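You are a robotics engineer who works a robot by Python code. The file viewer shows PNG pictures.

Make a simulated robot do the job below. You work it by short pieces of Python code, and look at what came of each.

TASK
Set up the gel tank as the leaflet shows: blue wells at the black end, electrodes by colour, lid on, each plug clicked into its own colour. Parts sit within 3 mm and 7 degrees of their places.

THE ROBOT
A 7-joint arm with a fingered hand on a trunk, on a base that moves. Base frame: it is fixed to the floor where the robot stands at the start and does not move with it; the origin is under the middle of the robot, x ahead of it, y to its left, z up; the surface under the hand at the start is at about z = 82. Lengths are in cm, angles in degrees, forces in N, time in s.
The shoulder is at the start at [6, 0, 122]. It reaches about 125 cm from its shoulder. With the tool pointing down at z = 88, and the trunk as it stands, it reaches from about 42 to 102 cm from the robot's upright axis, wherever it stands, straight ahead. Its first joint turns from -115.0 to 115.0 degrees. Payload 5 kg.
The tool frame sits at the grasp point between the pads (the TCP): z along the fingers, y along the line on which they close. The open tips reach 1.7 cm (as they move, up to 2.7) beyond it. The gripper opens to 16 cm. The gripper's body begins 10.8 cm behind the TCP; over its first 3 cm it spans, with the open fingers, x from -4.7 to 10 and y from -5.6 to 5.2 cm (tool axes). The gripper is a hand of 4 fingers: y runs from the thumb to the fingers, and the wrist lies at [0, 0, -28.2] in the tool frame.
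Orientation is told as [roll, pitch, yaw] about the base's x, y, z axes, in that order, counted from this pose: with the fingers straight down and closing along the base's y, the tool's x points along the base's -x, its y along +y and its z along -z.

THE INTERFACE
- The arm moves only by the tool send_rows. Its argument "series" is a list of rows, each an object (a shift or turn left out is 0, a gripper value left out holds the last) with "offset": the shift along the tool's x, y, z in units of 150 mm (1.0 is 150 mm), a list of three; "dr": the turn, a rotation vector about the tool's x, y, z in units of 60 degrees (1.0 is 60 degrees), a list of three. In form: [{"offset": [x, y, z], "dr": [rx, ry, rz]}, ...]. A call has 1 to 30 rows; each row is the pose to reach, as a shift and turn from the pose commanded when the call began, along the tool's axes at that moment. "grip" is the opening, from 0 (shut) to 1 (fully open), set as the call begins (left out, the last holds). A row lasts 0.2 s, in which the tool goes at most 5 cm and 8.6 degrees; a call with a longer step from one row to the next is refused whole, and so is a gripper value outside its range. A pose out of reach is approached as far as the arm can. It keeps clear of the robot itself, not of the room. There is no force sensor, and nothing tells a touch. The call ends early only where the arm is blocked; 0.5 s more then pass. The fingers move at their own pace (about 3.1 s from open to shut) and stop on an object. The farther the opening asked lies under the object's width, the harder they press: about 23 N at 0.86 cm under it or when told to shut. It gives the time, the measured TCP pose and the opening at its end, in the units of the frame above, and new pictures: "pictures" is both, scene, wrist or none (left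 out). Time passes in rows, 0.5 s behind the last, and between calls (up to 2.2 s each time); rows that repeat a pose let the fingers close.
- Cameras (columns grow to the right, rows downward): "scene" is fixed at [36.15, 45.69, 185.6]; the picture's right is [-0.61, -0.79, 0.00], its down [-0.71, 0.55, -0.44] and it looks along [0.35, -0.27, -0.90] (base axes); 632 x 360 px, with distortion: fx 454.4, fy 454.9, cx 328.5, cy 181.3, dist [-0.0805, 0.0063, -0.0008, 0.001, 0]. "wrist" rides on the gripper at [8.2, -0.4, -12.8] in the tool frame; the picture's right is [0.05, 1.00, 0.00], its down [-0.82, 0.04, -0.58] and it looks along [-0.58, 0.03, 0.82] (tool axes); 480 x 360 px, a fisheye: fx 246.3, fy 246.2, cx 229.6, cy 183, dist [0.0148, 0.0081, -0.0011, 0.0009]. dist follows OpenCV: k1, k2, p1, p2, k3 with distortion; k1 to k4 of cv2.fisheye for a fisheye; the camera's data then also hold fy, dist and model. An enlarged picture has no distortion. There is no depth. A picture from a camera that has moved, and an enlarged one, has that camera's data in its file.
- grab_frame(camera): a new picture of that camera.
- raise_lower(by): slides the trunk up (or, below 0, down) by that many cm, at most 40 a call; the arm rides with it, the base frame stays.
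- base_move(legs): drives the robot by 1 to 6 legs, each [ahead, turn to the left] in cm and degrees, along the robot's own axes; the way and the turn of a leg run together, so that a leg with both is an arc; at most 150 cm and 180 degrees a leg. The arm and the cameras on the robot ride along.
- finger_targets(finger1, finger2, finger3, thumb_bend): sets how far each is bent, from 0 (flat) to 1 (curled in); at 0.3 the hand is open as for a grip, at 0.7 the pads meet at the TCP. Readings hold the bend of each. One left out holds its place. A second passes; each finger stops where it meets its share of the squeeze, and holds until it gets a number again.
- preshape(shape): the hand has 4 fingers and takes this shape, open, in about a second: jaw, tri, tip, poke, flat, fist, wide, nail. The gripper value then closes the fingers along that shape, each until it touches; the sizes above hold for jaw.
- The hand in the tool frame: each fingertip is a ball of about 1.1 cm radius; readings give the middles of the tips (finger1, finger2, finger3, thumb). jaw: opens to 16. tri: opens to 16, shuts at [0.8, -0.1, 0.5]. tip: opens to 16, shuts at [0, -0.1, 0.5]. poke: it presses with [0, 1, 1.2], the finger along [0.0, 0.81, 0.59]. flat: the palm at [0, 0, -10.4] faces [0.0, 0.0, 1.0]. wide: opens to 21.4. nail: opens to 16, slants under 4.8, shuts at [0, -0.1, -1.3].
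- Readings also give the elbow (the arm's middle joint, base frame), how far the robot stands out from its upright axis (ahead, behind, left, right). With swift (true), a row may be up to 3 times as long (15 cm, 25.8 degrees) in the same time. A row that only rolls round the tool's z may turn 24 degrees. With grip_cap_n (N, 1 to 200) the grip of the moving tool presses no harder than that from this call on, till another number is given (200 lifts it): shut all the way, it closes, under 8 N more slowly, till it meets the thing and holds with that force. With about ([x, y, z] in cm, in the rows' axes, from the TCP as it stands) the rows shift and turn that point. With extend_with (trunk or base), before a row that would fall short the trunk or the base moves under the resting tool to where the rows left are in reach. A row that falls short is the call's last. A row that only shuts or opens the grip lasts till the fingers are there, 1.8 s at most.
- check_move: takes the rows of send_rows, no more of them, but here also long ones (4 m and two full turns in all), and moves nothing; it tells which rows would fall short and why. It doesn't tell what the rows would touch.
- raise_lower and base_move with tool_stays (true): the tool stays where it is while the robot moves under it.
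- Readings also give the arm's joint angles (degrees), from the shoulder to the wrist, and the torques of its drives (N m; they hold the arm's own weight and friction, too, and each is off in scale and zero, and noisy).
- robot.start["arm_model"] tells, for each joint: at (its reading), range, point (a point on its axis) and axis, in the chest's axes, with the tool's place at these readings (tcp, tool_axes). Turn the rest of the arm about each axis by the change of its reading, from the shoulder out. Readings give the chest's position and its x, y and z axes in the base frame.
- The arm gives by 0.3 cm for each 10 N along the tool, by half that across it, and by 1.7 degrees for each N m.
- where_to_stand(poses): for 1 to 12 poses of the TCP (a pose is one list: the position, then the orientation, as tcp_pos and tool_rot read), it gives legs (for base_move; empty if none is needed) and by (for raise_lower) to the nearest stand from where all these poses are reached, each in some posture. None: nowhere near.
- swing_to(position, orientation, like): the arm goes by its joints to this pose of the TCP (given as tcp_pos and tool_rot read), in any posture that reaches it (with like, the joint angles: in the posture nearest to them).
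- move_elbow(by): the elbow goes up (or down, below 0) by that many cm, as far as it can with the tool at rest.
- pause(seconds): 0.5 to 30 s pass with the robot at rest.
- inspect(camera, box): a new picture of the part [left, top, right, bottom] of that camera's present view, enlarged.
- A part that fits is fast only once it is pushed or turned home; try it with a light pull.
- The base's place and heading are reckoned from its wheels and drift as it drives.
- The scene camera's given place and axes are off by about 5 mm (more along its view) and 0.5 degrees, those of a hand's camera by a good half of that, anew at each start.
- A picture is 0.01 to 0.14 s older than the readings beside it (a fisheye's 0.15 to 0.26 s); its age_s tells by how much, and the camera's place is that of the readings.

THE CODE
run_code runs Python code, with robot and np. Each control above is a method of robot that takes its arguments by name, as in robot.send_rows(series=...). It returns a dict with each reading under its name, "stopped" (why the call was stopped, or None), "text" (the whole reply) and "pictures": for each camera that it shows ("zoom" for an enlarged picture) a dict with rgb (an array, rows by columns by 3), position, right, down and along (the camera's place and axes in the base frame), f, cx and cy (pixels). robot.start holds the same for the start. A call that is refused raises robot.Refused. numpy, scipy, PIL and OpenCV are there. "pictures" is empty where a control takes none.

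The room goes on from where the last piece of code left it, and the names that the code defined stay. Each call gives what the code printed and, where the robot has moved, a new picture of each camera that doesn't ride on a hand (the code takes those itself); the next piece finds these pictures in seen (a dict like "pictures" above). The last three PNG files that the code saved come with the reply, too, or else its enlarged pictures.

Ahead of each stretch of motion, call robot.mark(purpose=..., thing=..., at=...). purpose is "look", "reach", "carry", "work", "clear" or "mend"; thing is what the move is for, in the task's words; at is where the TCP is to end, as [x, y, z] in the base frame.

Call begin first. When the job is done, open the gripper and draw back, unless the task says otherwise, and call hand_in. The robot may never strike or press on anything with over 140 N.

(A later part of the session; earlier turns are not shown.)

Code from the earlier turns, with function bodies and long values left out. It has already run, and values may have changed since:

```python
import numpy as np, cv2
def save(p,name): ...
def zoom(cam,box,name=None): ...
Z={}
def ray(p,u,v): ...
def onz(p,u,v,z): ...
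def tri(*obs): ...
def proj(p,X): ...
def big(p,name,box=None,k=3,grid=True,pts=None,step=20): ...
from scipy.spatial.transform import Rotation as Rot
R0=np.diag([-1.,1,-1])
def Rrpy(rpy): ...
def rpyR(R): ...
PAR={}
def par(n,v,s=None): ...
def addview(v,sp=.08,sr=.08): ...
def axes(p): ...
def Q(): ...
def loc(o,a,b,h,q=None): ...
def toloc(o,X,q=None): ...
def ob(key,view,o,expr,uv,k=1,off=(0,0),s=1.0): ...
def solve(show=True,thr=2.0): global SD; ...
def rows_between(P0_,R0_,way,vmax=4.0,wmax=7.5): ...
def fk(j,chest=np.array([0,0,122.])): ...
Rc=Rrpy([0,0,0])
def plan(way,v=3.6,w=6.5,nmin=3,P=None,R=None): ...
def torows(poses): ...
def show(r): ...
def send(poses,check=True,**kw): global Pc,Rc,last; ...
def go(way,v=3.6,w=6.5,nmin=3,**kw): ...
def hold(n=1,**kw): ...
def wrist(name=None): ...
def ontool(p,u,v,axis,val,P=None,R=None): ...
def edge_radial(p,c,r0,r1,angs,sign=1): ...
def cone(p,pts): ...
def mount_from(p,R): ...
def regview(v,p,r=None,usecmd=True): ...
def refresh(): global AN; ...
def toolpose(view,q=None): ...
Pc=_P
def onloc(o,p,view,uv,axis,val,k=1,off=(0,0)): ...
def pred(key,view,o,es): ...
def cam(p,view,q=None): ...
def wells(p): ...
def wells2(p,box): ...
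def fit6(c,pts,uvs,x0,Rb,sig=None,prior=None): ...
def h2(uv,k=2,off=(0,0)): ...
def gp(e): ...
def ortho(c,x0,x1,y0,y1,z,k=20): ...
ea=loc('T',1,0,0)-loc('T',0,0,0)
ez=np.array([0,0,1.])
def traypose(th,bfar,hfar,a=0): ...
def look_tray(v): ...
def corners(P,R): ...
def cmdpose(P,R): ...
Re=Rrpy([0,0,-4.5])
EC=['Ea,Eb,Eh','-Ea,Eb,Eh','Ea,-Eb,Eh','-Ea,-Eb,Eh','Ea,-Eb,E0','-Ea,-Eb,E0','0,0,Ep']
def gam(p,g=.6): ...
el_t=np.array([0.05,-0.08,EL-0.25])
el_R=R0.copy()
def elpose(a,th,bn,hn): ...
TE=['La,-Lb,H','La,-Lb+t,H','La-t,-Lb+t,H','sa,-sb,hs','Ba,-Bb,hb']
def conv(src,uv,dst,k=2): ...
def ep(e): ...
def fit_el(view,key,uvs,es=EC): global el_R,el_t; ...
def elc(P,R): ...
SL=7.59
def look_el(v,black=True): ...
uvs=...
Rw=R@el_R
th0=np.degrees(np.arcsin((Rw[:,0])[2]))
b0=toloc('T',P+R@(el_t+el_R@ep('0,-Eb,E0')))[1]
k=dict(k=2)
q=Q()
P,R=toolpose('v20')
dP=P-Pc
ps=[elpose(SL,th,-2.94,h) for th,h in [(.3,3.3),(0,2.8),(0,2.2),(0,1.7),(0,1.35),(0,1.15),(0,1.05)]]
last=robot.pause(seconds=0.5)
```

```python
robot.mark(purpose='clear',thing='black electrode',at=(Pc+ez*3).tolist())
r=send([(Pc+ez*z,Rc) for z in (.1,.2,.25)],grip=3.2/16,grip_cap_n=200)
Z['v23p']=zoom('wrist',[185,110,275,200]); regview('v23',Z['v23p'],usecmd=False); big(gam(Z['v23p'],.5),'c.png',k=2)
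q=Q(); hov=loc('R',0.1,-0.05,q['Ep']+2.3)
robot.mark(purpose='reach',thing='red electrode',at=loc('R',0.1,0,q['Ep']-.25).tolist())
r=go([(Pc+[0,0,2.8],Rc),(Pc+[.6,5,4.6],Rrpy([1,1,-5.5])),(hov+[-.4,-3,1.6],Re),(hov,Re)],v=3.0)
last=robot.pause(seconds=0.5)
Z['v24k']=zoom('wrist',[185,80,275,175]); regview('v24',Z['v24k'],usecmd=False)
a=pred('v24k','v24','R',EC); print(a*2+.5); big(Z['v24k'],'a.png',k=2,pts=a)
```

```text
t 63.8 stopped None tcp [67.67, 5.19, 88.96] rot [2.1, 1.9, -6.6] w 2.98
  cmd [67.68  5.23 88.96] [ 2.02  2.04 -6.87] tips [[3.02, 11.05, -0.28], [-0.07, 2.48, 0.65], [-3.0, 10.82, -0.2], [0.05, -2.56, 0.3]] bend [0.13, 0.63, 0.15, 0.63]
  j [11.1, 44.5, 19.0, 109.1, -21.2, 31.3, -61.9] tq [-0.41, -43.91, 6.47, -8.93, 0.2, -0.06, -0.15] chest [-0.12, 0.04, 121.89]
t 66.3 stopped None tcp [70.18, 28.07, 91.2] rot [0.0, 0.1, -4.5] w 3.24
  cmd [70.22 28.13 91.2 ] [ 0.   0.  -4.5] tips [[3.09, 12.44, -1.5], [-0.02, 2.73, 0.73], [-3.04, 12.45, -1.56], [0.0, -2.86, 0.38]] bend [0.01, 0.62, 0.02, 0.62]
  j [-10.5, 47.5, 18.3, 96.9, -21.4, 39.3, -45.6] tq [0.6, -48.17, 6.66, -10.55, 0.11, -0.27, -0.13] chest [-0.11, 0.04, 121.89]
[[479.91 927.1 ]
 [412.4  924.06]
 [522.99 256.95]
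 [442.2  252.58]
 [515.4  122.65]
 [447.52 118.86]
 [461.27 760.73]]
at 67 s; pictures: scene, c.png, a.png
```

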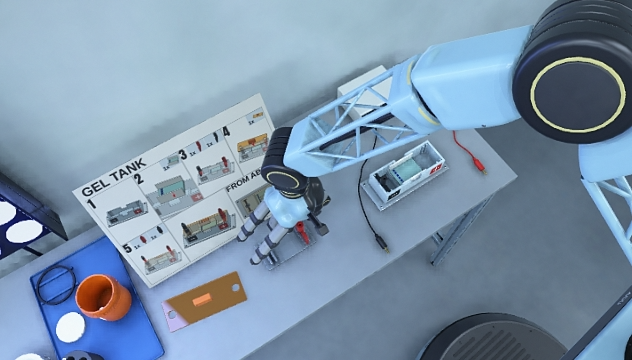

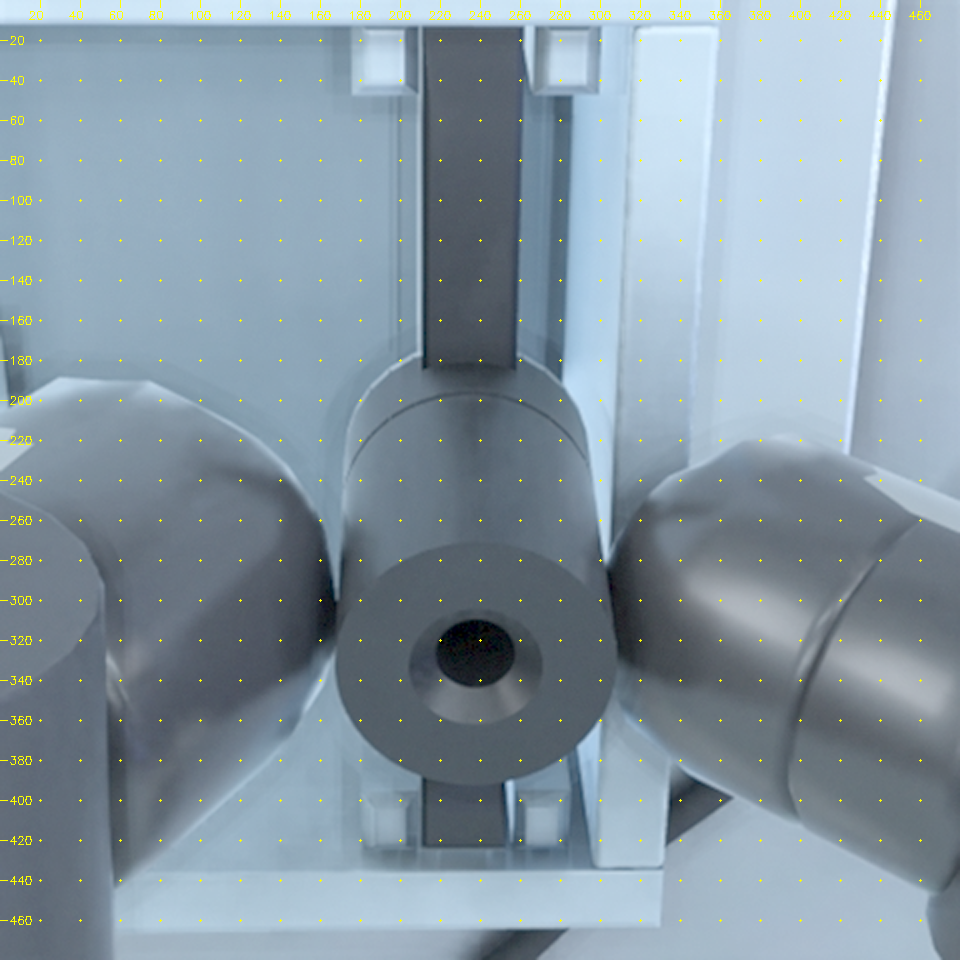

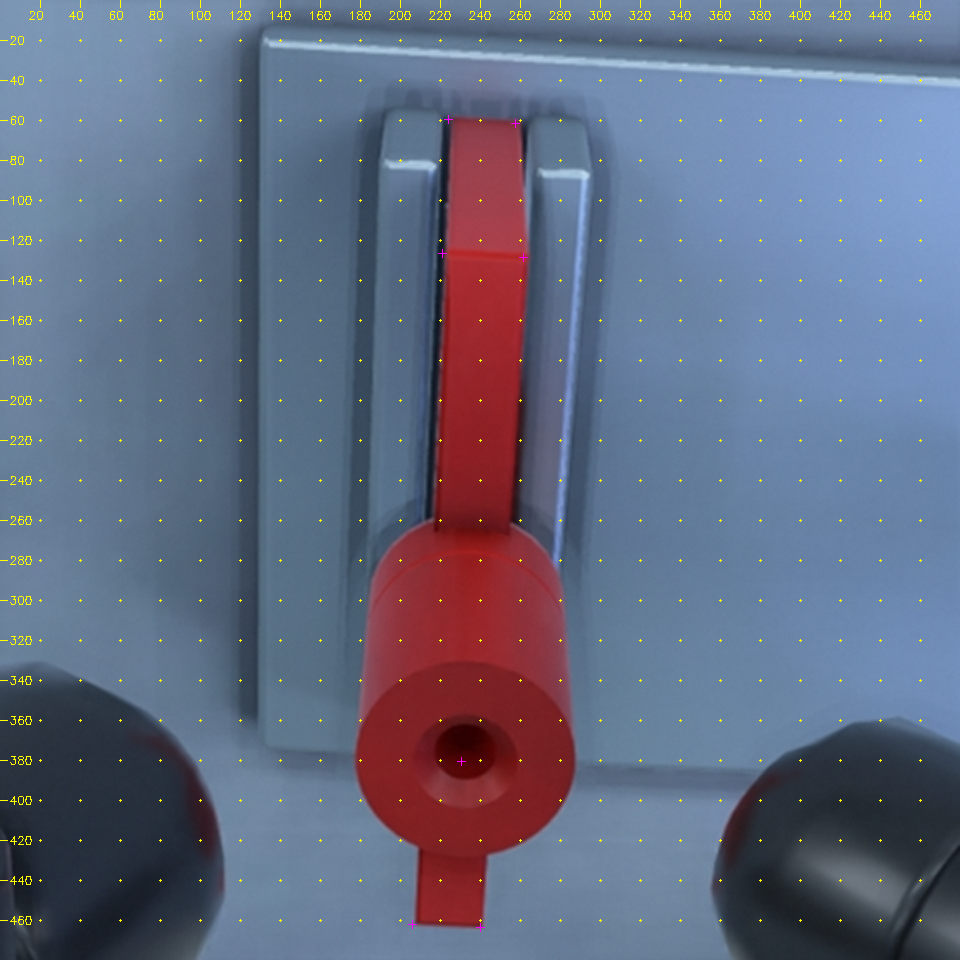

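```python
k=dict(k=2)
for e,uv in zip(EC,[(482,927),(415,924),(527,255),(445,251),(519,122),(451,118),(465,758)]): ob('v24k','v24','R',e,uv,**k)
solve(False,thr=3); q=Q(); P,R=toolpose('v24'); pt=R.T@(loc('R',0,0,q['Ep'])-P); print(pt,P-Pc,rpyR(R))
tg=Pc+R@(pt-[-0.07,-0.08,-0.33]); print(tg)
r=go([(tg,Re)],v=1.2,grip=2.6/16)
r=hold(4,grip=0,grip_cap_n=15)
Z['v25k']=zoom('wrist',[170,85,290,205]); regview('v25',Z['v25k']); big(gam(Z['v25k'],.8),'a.png',k=2,pts=pred('v25k','v25','R',EC))
```

```text
rms 0.51
[-0.04 -0.06  2.35] [ 0.01 -0.04  0.05] [ 0.1   0.16 -4.43]
[70.18 28.15 88.52]
t 68.3 stopped None tcp [70.25, 28.06, 88.55] rot [0.1, 0.1, -4.5] w 2.56
  cmd [70.18 28.15 88.52] [ 0.   0.  -4.5] tips [[3.09, 12.44, -1.5], [-0.01, 2.31, 0.58], [-3.04, 12.45, -1.56], [0.01, -2.65, 0.34]] bend [0.01, 0.64, 0.01, 0.63]
  j [-11.0, 49.7, 17.5, 96.7, -22.1, 37.2, -45.1] tq [0.7, -48.66, 6.7, -10.35, 0.09, -0.28, -0.17] chest [-0.12, 0.04, 121.89]
t 70.0 stopped None tcp [70.25, 28.11, 88.52] rot [0.1, 0.2, -4.4] w 1.15
  cmd [70.18 28.15 88.52] [ 0.   0.  -4.5] tips [[2.99, 10.54, -0.05], [0.03, 1.47, 0.62], [-3.0, 10.65, -0.08], [0.01, -1.83, 0.41]] bend [0.17, 0.68, 0.17, 0.67]
  j [-11.1, 49.7, 17.5, 96.7, -22.1, 37.1, -45.1] tq [0.91, -48.01, 6.26, -10.56, -0.02, -0.11, -0.17] chest [-0.11, 0.06, 121.89]
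at 70 s; pictures: scene, a.png
```

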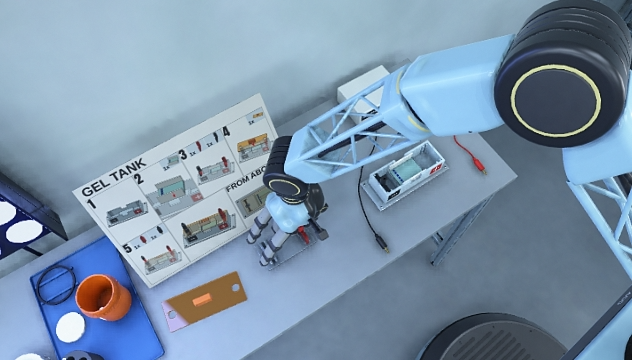

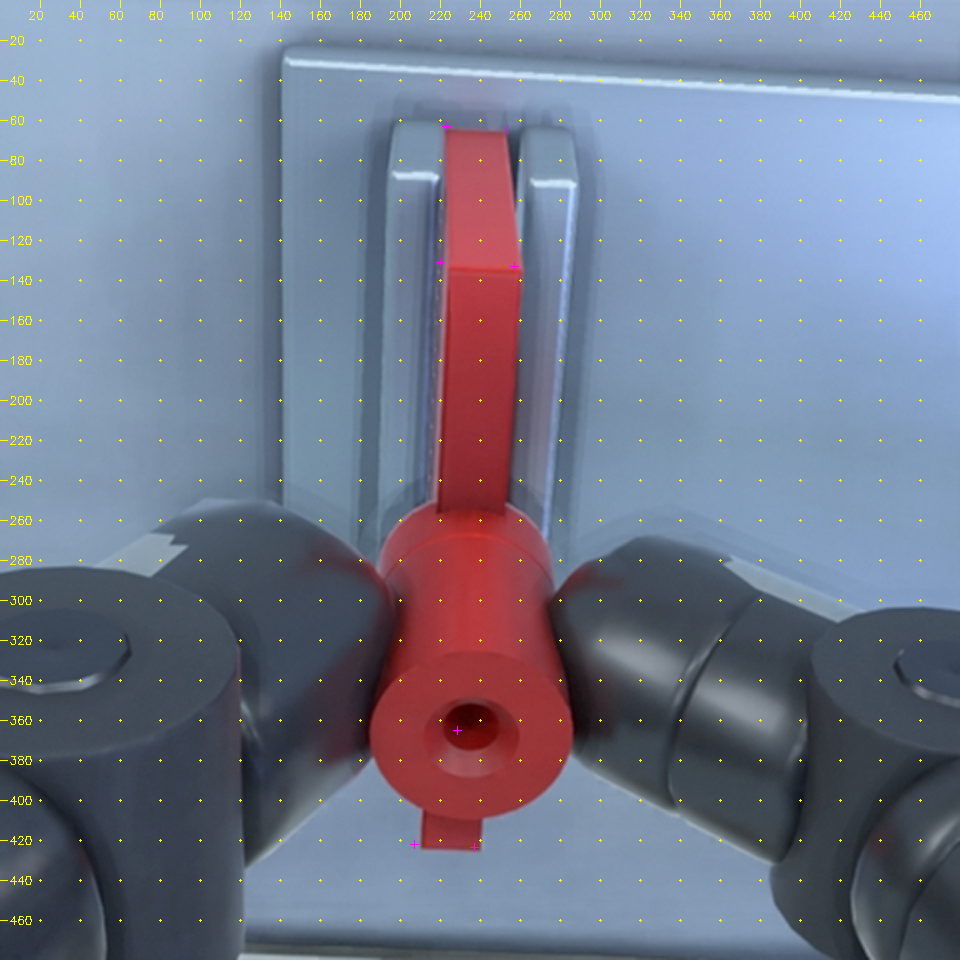

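```python
el_t=np.array([-0.03,-0.2,6.0]); el_R=Rot.from_euler('x',2,degrees=True).as_matrix()@R0
tg,Rn=elpose(-SL,5,-2.72,5.6); print(tg,rpyR(Rn))
robot.mark(purpose='carry',thing='red electrode',at=loc('T',-SL,0,7.0).tolist())
r=go([(Pc+[0,0,3],Rc),(Pc+[-.6,-4,6.5],Rc),(np.array([68,11,96.8]),Rrpy([1,-2,-4.5])),(np.array([67,0,96.7]),Rrpy([1.5,-4,-4.5])),(tg+[0,1.2,1.5],Rn),(tg,Rn)],v=3.2)
last=robot.pause(seconds=0.5)
look_el('v26',black=False)
Z['v26t']=zoom('wrist',[200,50,410,175]); TE3=['La,-Lb,H','La,Lb,H','sa,-sb,hs','-sa,sb,hs','-n,-Lb,H','n,-Lb,H','-n,Lb,H','n,Lb,H']
b=pred('v26t','v26','T',TE3); print(b*2+.5); big(Z['v26t'],'c.png',k=2,pts=b)
```

```text
[65.92 -9.8  93.82] [ 2.   -5.   -4.48]
t 73.7 stopped None tcp [65.97, -9.86, 93.64] rot [1.8, -5.0, -4.5] w 1.17
  cmd [65.92 -9.8  93.82] [ 2.   -5.   -4.48] tips [[3.01, 9.47, 0.5], [0.03, 1.47, 0.62], [-2.98, 9.44, 0.55], [0.01, -1.83, 0.41]] bend [0.27, 0.68, 0.26, 0.67]
  j [26.8, 37.2, 20.2, 115.9, -22.9, 25.5, -76.2] tq [0.4, -39.65, 5.65, -9.22, -0.02, -0.53, -0.11] chest [-0.12, 0.04, 121.89]
[[264.68 377.77]
 [264.25 445.59]
 [329.99 448.74]
 [142.99 181.38]
 [ 52.58  72.26]] [[508.22 700.08]
 [411.52 696.06]
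 [480.24 518.55]
 [400.8  514.9 ]] [[484.16 820.36]
 [366.53 817.63]
 [471.47 595.82]]
   0,-Eb,E0 [-7.64 -2.64  5.49]
   0,Eb,E0 [-7.64  3.22  6.  ]
   0,0,Ep [-7.62 -0.27 12.08]
[[858.58 492.75]
 [700.42 746.  ]
 [789.98 425.82]
 [ 11.79 646.92]
 [392.12 469.67]
 [536.03 476.79]
 [322.3  734.02]
 [438.46 737.7 ]]
at 74 s; pictures: scene, a.png, b.png, c.png
```

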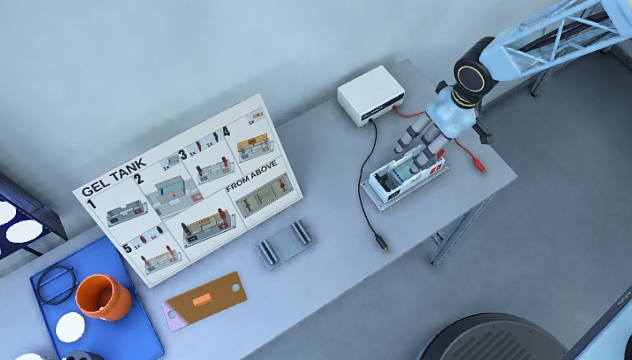

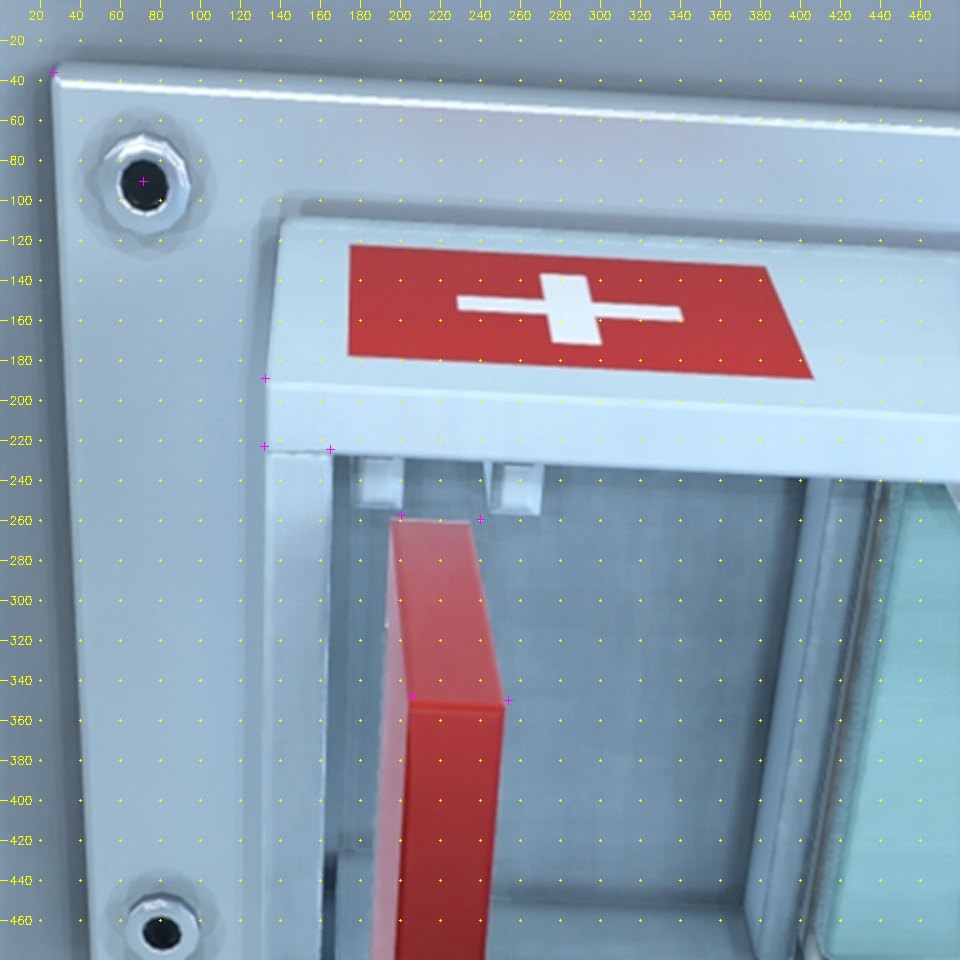

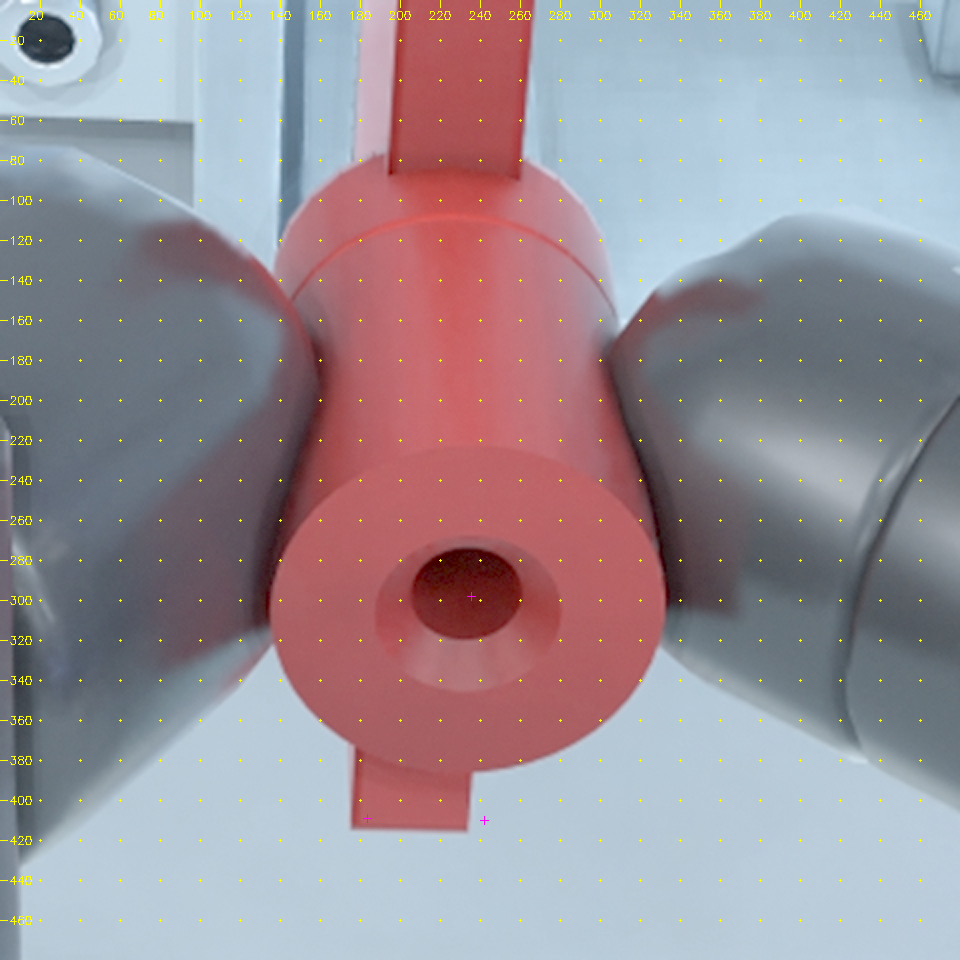

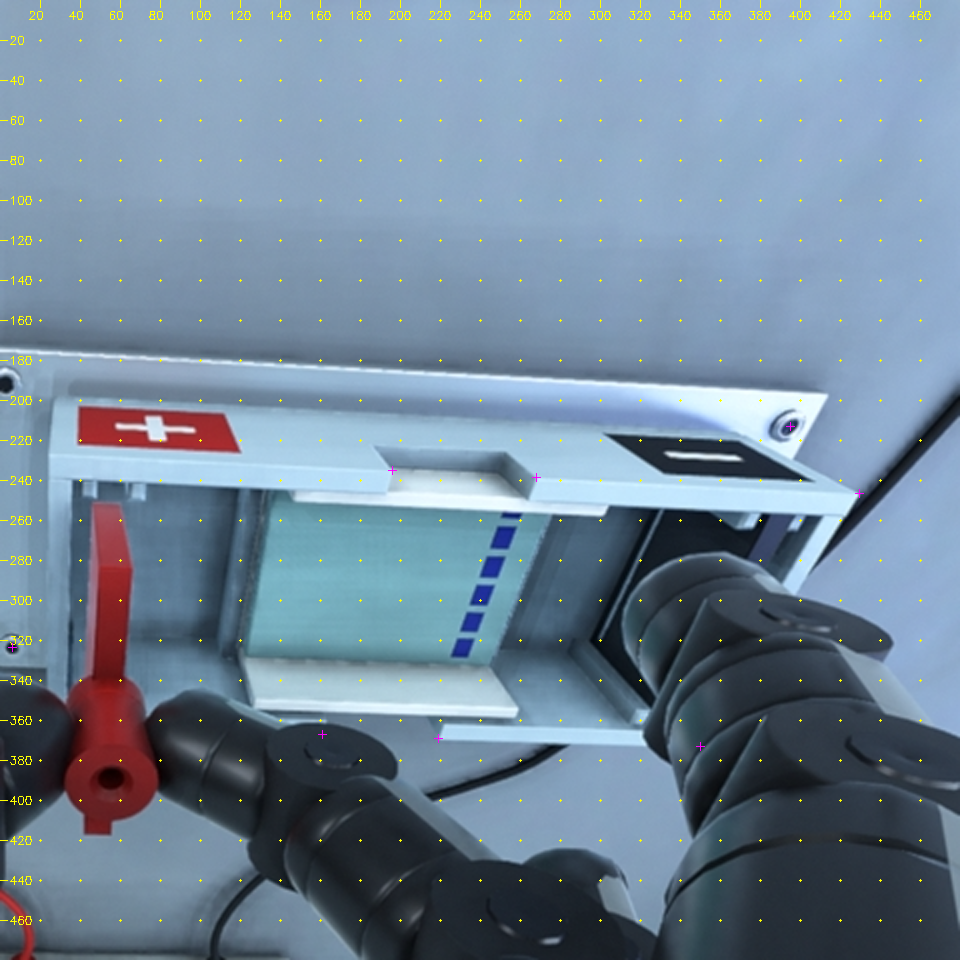

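```python
k=dict(k=2)
TR=['-La,-Lb,H','-La,-Lb+t,H','-La+t,-Lb+t,H','-sa,-sb,hs','-Ba,-Bb,hb']
for e,uv in zip(TR+['-sa,sb,hs'],[(267,381),(266,450),(332,453),(145,186),(53,78),(162,932)]): ob('v26n','v26','T',e,uv,s=1.3,**k)
for e,uv in [('La,-Lb,H',(858,493)),('sa,-sb,hs',(790,426)),('-n,-Lb,H',(392,471)),('n,-Lb,H',(537,478)),('n,Lb,H',(438,739))]: ob('v26t','v26','T',e,uv,**k)
solve(False,thr=3); q=Q()
uvs=[conv('v26p',(467,832),'v26k'),conv('v26p',(350,829),'v26k'),conv('v26n',(505,706),'v26k'),conv('v26n',(408,702),'v26k'),conv('v26n',(469,522),'v26k'),conv('v26n',(389,518),'v26k'),conv('v26p',(468,610),'v26k')]
fit_el('v26','v26k',uvs)
print([onloc('T',Z['v26n'],'v26',uv,2,4.7,2) for uv in [(403,510),(489,514)]])
P,R=toolpose('v26'); dP=P-Pc; dR=R@Rc.T; print(dP,np.degrees(Rot.from_matrix(dR).as_rotvec()))
r=go([cmdpose(*elpose(-SL,5,-2.78,5.15))],v=.3,w=1.2)
last=robot.pause(seconds=0.5)
look_el('v27',black=False)
```

```text
rms 0.5
fit rms 0.13 sd [0.01 0.01 0.02 0.12 0.12 0.11]
in tool [-0.03 -0.32  5.89] [2.94 0.03 0.61] post top [-0.03  0.01 -0.48]
   0,-Eb,E0 [-7.74 -2.68  5.58]
   0,Eb,E0 [-7.81  3.18  6.09]
   0,0,Ep [-7.65 -0.3  12.17]
[array([-7.91, -2.42,  4.7 ]), array([-7.24, -2.42,  4.7 ])]
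[ 0.05 -0.04 -0.11] [-0.16 -0.   -0.05]
t 75.4 stopped None tcp [65.89, -9.82, 93.31] rot [2.9, -5.1, -3.6] w 1.17
  cmd [65.82 -9.72 93.39] [ 3.05 -5.03 -3.84] tips [[3.01, 9.47, 0.5], [0.03, 1.47, 0.62], [-2.98, 9.44, 0.55], [0.01, -1.83, 0.41]] bend [0.27, 0.68, 0.26, 0.67]
  j [28.4, 37.8, 21.5, 116.0, -22.5, 25.2, -77.9] tq [0.27, -39.09, 6.91, -9.21, 0.25, -0.28, -0.16] chest [-0.12, -0.0, 121.89]
[[245.31 409.05]
 [244.07 477.2 ]
 [310.75 481.07]
 [115.91 203.21]
 [ 24.47  91.93]] [[505.06 706.52]
 [407.96 702.02]
 [468.94 522.36]
 [389.2  518.19]] [[467.59 832.1 ]
 [349.51 829.54]
 [468.11 610.34]]
   0,-Eb,E0 [-7.59 -2.78  5.21]
   0,Eb,E0 [-7.56  3.09  5.72]
   0,0,Ep [-7.58 -0.4  11.8 ]
at 76 s; pictures: scene, a.png, b.png
```

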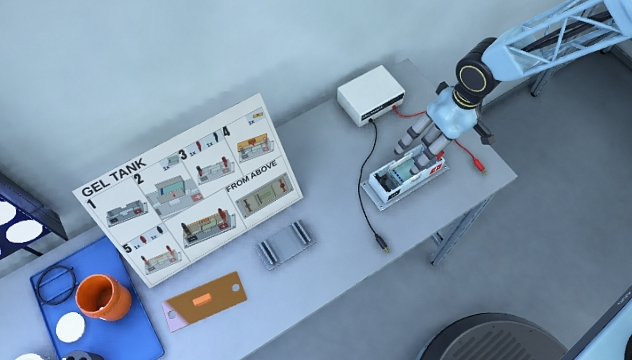

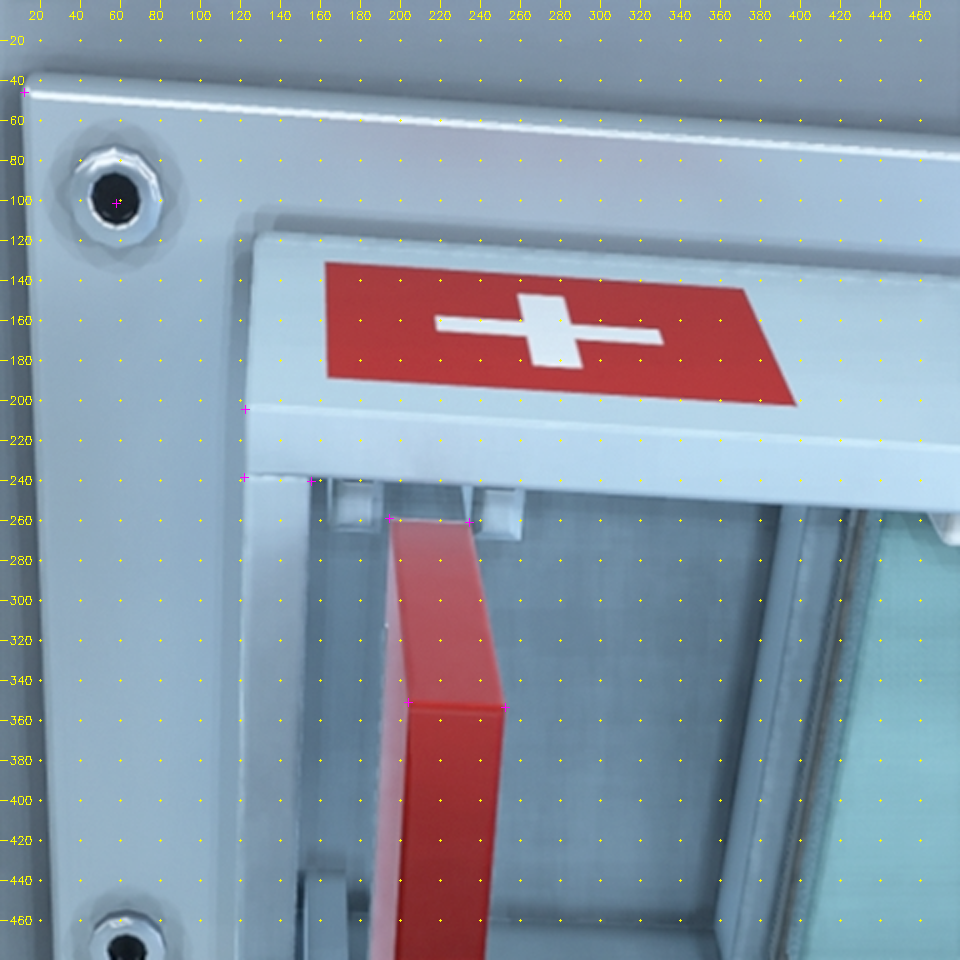

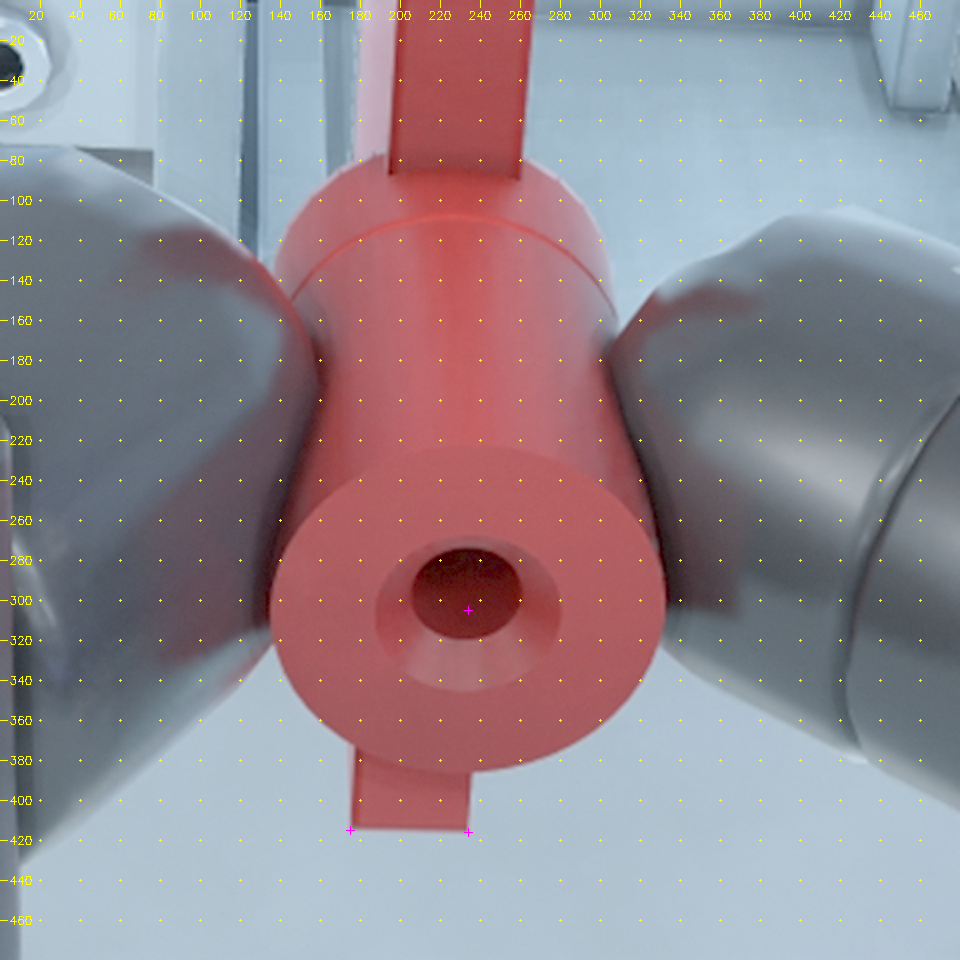

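```python
k=dict(k=2)
for e,uv in zip(TR,[(245,405),(243,472),(309,477),(114,198),(24,86)]): ob('v27n','v27','T',e,uv,s=1.3,**k)
solve(False,thr=3); q=Q(); P,R=toolpose('v27'); elc(P,R); dP=P-Pc; dR=R@Rc.T; print(dP)
ps=[elpose(-SL,th,b,h) for th,b,h in [(5,-2.77,5.03),(5,-2.79,4.88),(5,-2.86,4.79),(5,-2.96,4.77),(5,-3.02,4.75),(5,-3.02,4.62),(5,-3.01,4.45),(4.8,-3.0,4.28),(4.2,-2.98,4.12)]]
r=send([cmdpose(*p) for p in ps])
last=robot.pause(seconds=0.5); print(last['joint torques'])
look_el('v28',black=False)
```

```text
rms 0.5
   0,-Eb,E0 [-7.58 -2.75  5.22]
   0,Eb,E0 [-7.55  3.12  5.74]
   0,0,Ep [-7.57 -0.37 11.81]
[ 0.08 -0.03 -0.05]
t 78.1 stopped None tcp [65.71, -9.77, 92.13] rot [2.9, -4.2, -4.2] w 1.17
  cmd [65.68 -9.74 92.25] [ 3.06 -4.22 -4.12] tips [[3.01, 9.47, 0.5], [0.03, 1.47, 0.62], [-2.98, 9.44, 0.55], [0.01, -1.83, 0.41]] bend [0.27, 0.68, 0.26, 0.67]
  j [27.7, 39.0, 20.8, 115.5, -22.7, 25.3, -77.2] tq [-0.39, -40.24, 6.46, -9.37, 0.03, -0.38, -0.12] chest [-0.13, 0.02, 121.89]
[0.04, -40.34, 6.31, -8.4, 0.15, -0.26, -0.11]
[[236.06 489.79]
 [235.55 559.82]
 [305.17 563.04]
 [103.14 273.27]
 [  7.65 160.32]] [[505.35 706.03]
 [408.19 701.55]
 [469.16 521.8 ]
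 [389.38 517.65]] [[468.15 831.98]
 [350.03 829.45]
 [468.66 610.19]]
   0,-Eb,E0 [-7.55 -2.96  4.08]
   0,Eb,E0 [-7.58  2.91  4.5 ]
   0,0,Ep [-7.57 -0.48 10.63]
at 79 s; pictures: scene, a.png, b.png
```

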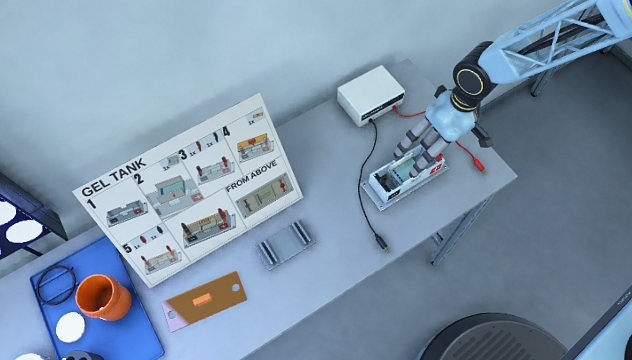

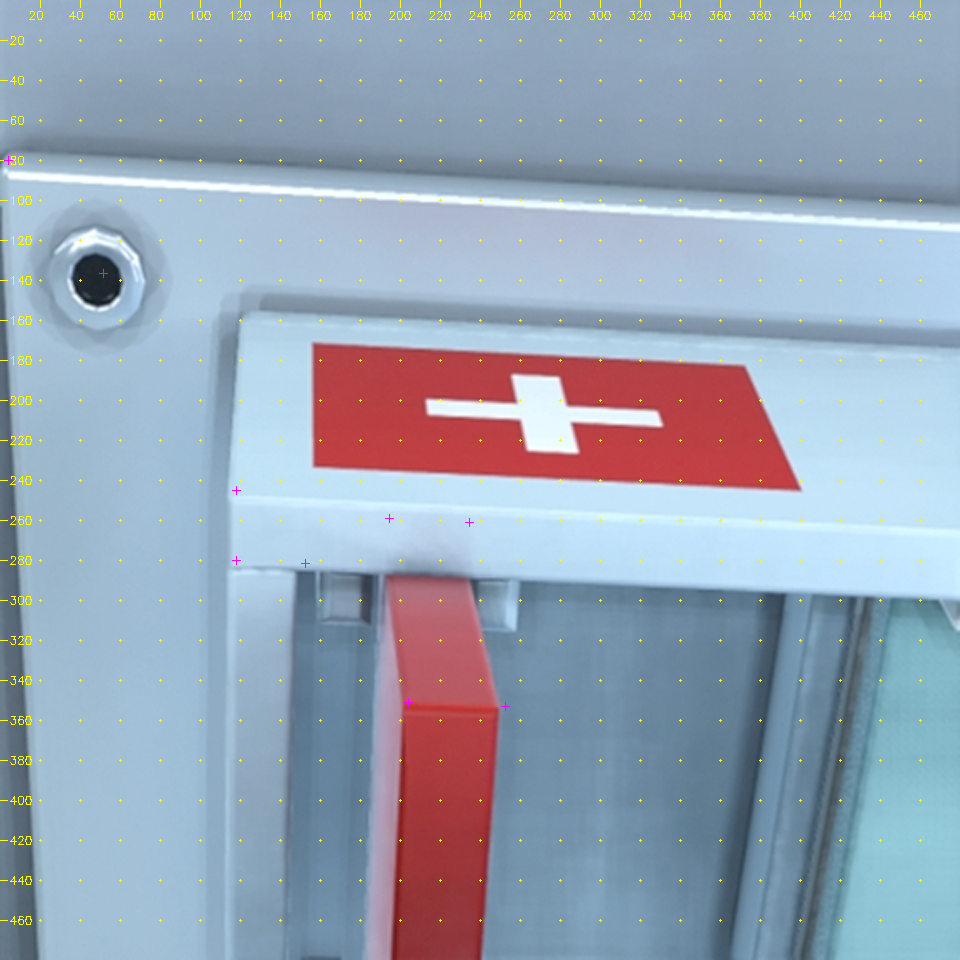

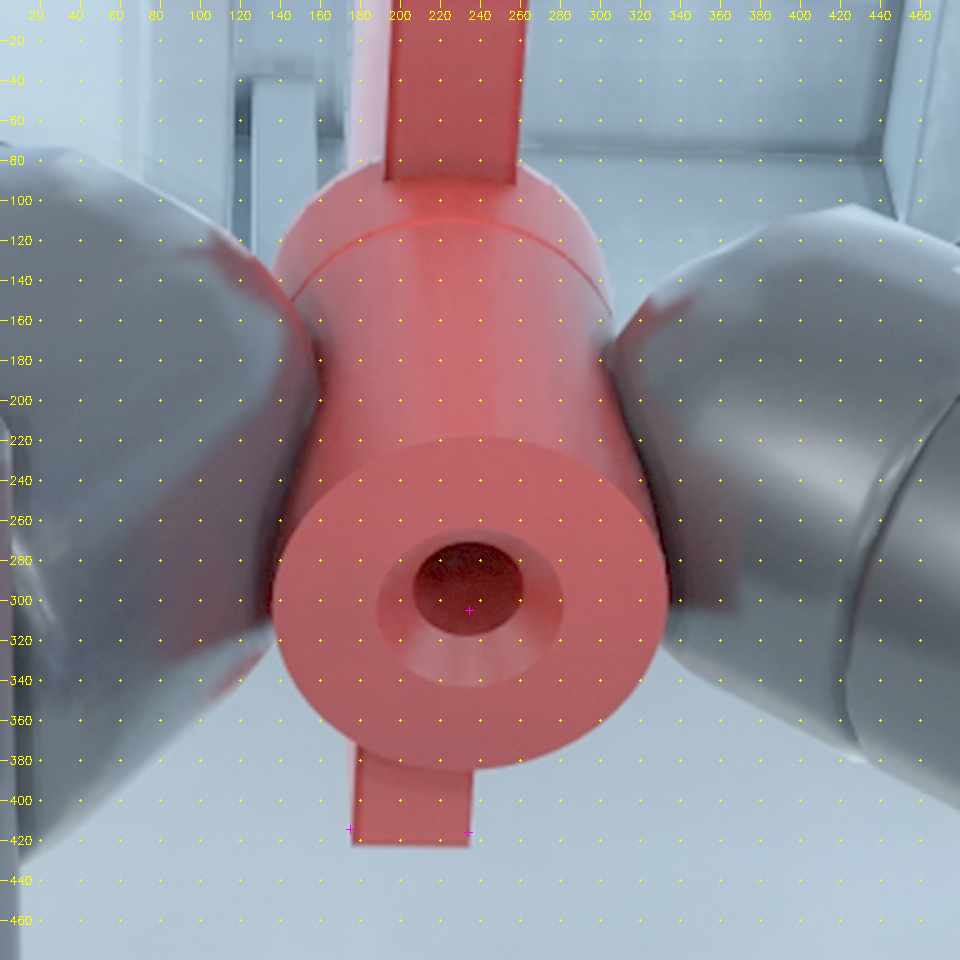

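```python
k=dict(k=2)
for e,uv in zip(TR,[(229,495),(228,567),(297,570),(96,279),(1,168)]): ob('v28n','v28','T',e,uv,s=1.3,**k)
solve(False,thr=3); q=Q()
uvs=[conv('v28p',(469,848),'v28k'),conv('v28p',(351,846),'v28k'),conv('v28n',(499,709),'v28k'),conv('v28n',(402,705),'v28k'),conv('v28p',(470,603),'v28k')]
fit_el('v28','v28k',uvs,[EC[i] for i in (0,1,2,3,6)])
P,R=toolpose('v28'); dP=P-Pc; dR=R@Rc.T; print(dP)
ps=[elpose(-SL,th,b,h) for th,b,h in [(4.6,-2.91,3.98),(3.2,-2.92,3.9),(1.8,-2.93,3.75),(.7,-2.93,3.5),(0,-2.94,3.0),(0,-2.94,2.4),(0,-2.94,1.8),(0,-2.94,1.35),(0,-2.94,1.08),(0,-2.94,.9),(0,-2.94,.8)]]
r=send([cmdpose(*p) for p in ps])
Z['v29p']=zoom('wrist',[185,100,275,200]); big(gam(Z['v29p'],.7),'a.png',k=2)
```

```text
rms 0.49
fit rms 0.17 sd [0.03 0.02 0.03 0.26 0.21 0.11]
in tool [-0.21 -0.36  5.93] [ 3.36 -1.72  0.22] post top [-0.02  0.02 -0.44]
   0,-Eb,E0 [-7.56 -2.81  3.96]
   0,Eb,E0 [-7.55  3.04  4.56]
   0,0,Ep [-7.51 -0.53 10.58]
[ 0.08  0.04 -0.1 ]
t 81.0 stopped None tcp [66.19, -10.03, 88.85] rot [3.6, 1.8, -4.0] w 1.17
  cmd [66.16 -9.85 88.83] [ 3.52  1.64 -4.2 ] tips [[3.01, 9.47, 0.5], [0.03, 1.47, 0.62], [-2.98, 9.44, 0.55], [0.01, -1.83, 0.41]] bend [0.27, 0.68, 0.26, 0.67]
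  j [27.3, 44.7, 21.0, 109.9, -22.1, 31.6, -78.4] tq [0.07, -41.4, 6.48, -8.23, 0.12, -0.1, -0.19] chest [-0.13, 0.03, 121.9]
at 81 s; pictures: scene, a.png
```

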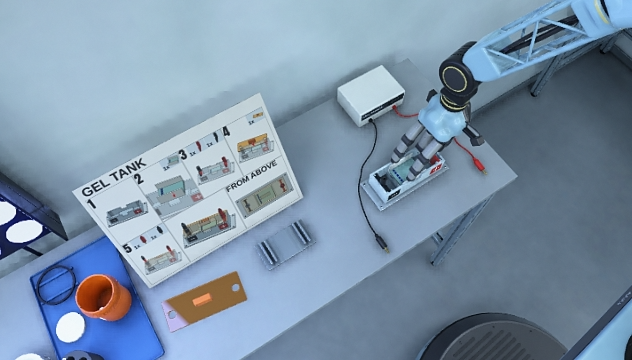

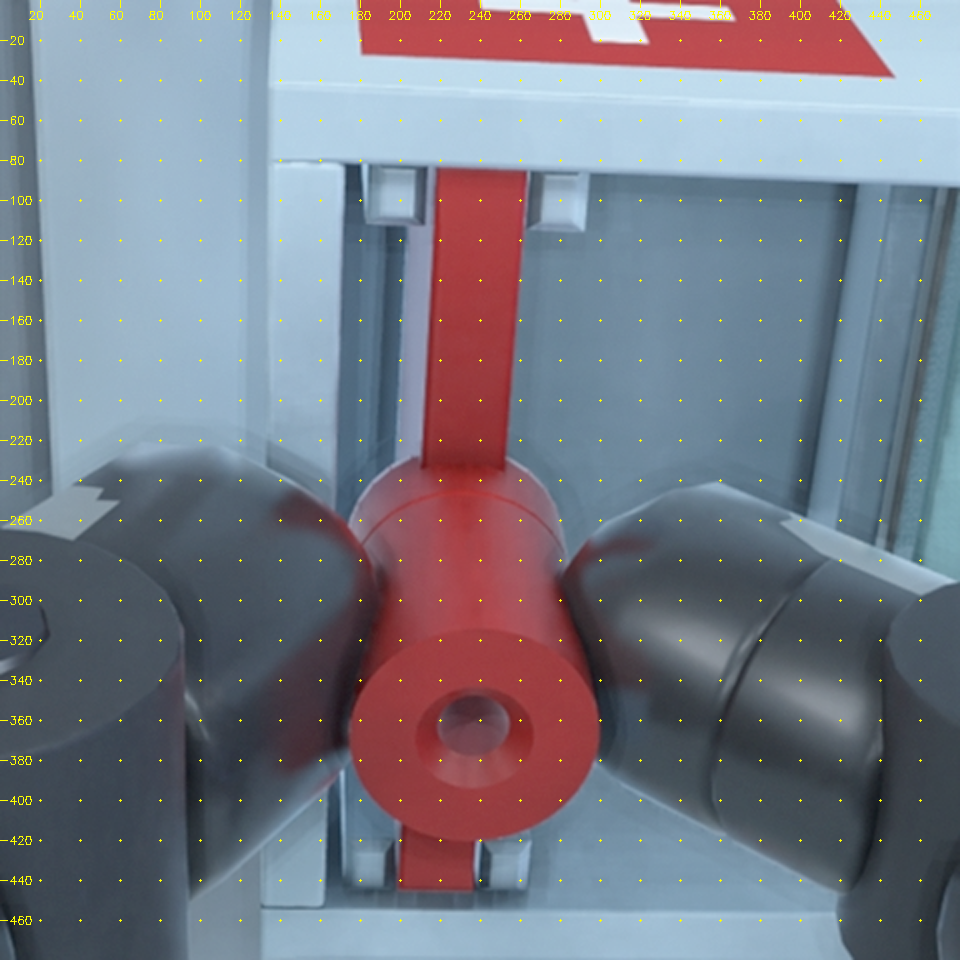

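```python
robot.mark(purpose='clear',thing='red electrode',at=(Pc+ez*3).tolist())
r=send([(Pc+ez*z,Rc) for z in (.05,.1,.15)],grip=3.4/16,grip_cap_n=200)
Z['lid']=zoom('scene',[155,265,255,338]); big(Z['lid'],'a.png',[70,0,570,357],k=2)
Z['knob']=zoom('scene',[182,285,222,315]); big(Z['knob'],'b.png',[170,60,470,300],k=3)
big(Z['v15l'],'c.png',[0,180,390,390],k=2.6)
```

```text
t 83.1 stopped None tcp [66.22, -9.86, 88.89] rot [3.6, 1.8, -4.0] w 3.45
  cmd [66.16 -9.85 88.98] [ 3.52  1.64 -4.2 ] tips [[2.99, 12.03, -1.1], [0.09, 2.84, 0.59], [-2.93, 12.22, -1.21], [0.0, -3.04, 0.39]] bend [0.04, 0.61, 0.03, 0.61]
  j [27.4, 44.6, 21.1, 109.9, -22.0, 31.7, -78.4] tq [0.18, -42.52, 6.46, -8.48, 0.26, 0.01, -0.17] chest [-0.12, 0.03, 121.89]
at 83 s; pictures: scene, a.png, b.png, c.png
```

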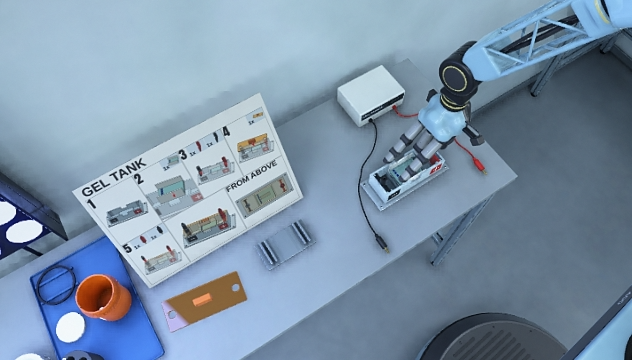

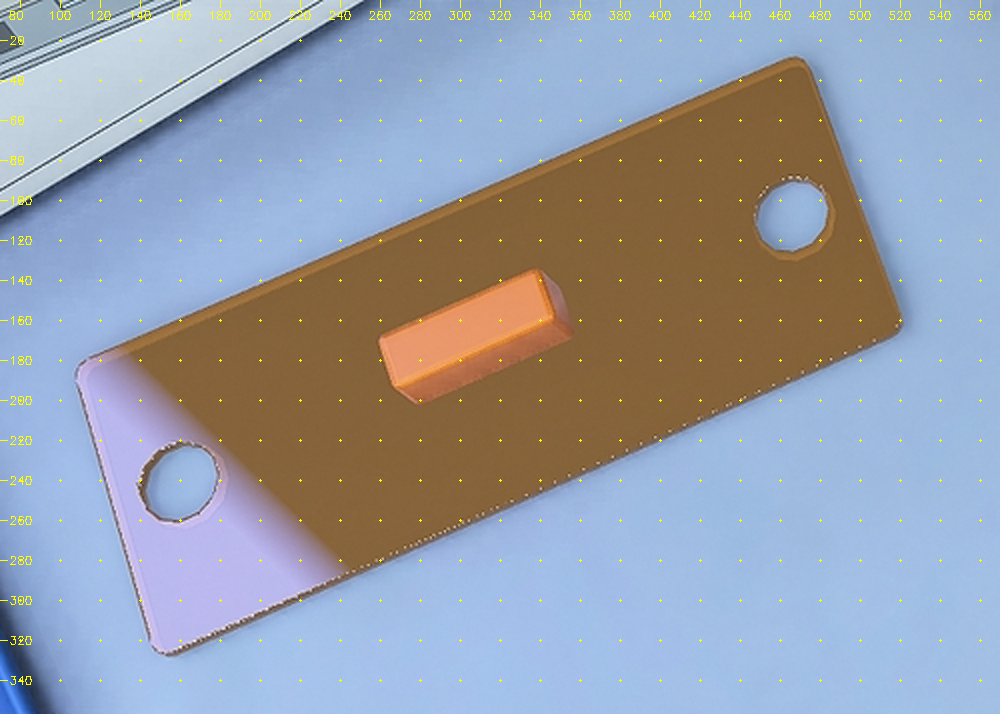

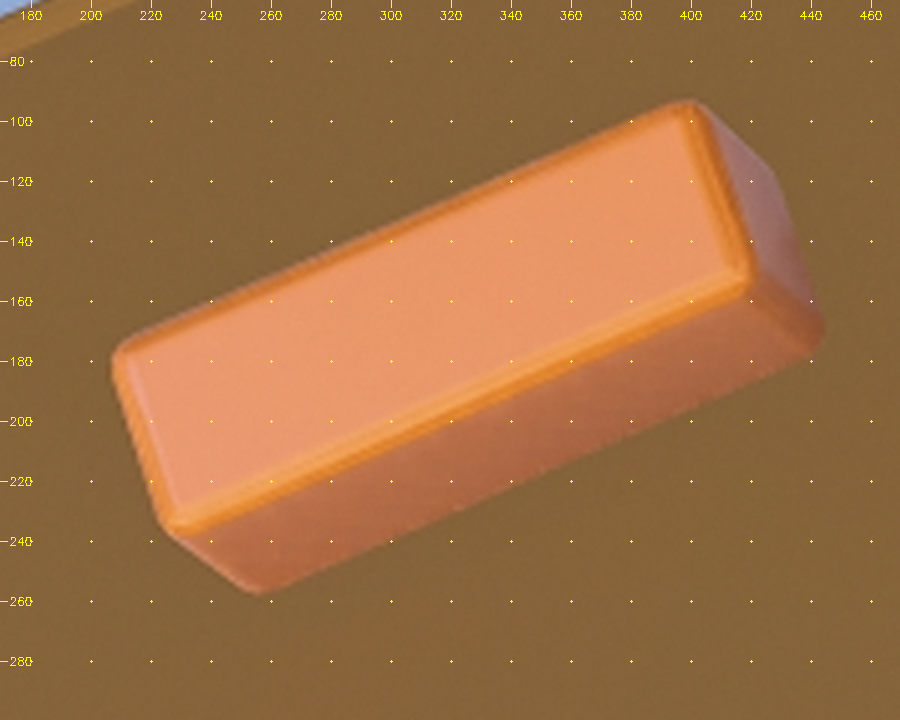

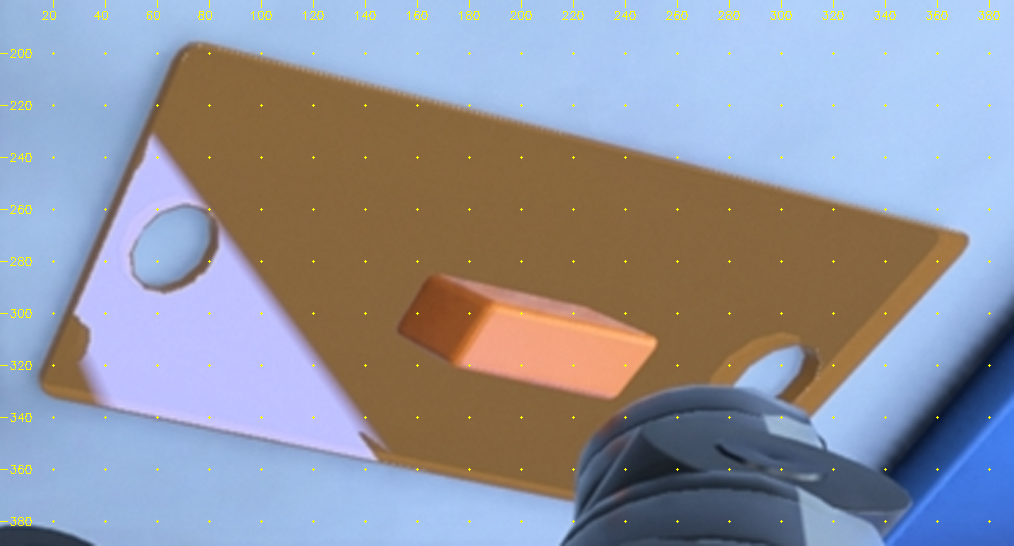

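```python
for n,v in dict(Lx=70.5,Ly=55.5,Lyaw=-13,Dh=7.58,Dt=.4,Na=2,Nb=.7,Nh=2,Da=9,Db=3.5).items(): par(n,v)
PAR['Dt'][2]=.08
k=dict(k=2,off=(70,0))
for e,uv,s in [('-Dh,0,Dt',(792,214),1),('Dh,0,Dt',(179,481),1),('-Da,Db,Dt',(803,52),1.5),('Da,Db,Dt',(72,363),1.5),('Da,-Db,Dt',(154,657),2),('-Da,-Db,Dt',(903,325),2)]: ob('lid','S','L',e,uv,s=s,**k)
k=dict(k=3,off=(170,60))
for e,uv in [('Na,Nb,Nh',(108,350)),('-Na,Nb,Nh',(697,93)),('-Na,-Nb,Nh',(762,285)),('Na,-Nb,Nh',(166,541)),('Na,-Nb,Dt',(252,599)),('-Na,-Nb,Dt',(829,345))]: ob('knob','S','L',e,uv,s=1.5,**k)
k=dict(k=2.6,off=(0,180))
for e,uv in [('-Dh,0,Dt',(175,249)),('-Na,-Nb,Nh',(491,305)),('-Na,Nb,Nh',(452,366)),('Na,-Nb,Nh',(659,339)),('Na,Nb,Nh',(614,401)),('-Na,-Nb,Dt',(432,272)),('-Na,Nb,Dt',(397,329))]: ob('v15l','v15','L',e,uv,**k)
solve(False,thr=2.5); q=Q(); print({n:round(q[n],2) for n in 'Lx Ly Lyaw Dh Dt Na Nb Nh Da Db z0'.split()})
print([onloc('L',Z['lid'],'S',uv,2,q['Dt'],2,(70,0)) for uv in [(755,215),(830,210),(793,176),(792,252)]])
```

```text
rms 0.49
{'Lx': np.float64(70.74), 'Ly': np.float64(55.06), 'Lyaw': np.float64(-13.17), 'Dh': np.float64(7.62), 'Dt': np.float64(0.45), 'Na': np.float64(1.96), 'Nb': np.float64(0.66), 'Nh': np.float64(2.45), 'Da': np.float64(9.17), 'Db': np.float64(3.66), 'z0': np.float64(81.99)}
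[array([-6.8 ,  0.34,  0.45]), array([-8.5 , -0.29,  0.45]), array([-7.95,  0.86,  0.45]), array([-7.32, -0.87,  0.45])]
at 83 s; pictures: none, as the robot has not moved
```

```python
Z['bt']=zoom('scene',[95,235,215,360]); big(Z['bt'],'a.png',[120,0,520,357],k=2.4)
big(Z['v15'],'b.png',[400,70,480,230],k=6,step=10)
```

```text
at 83 s; pictures: a.png, b.png
```

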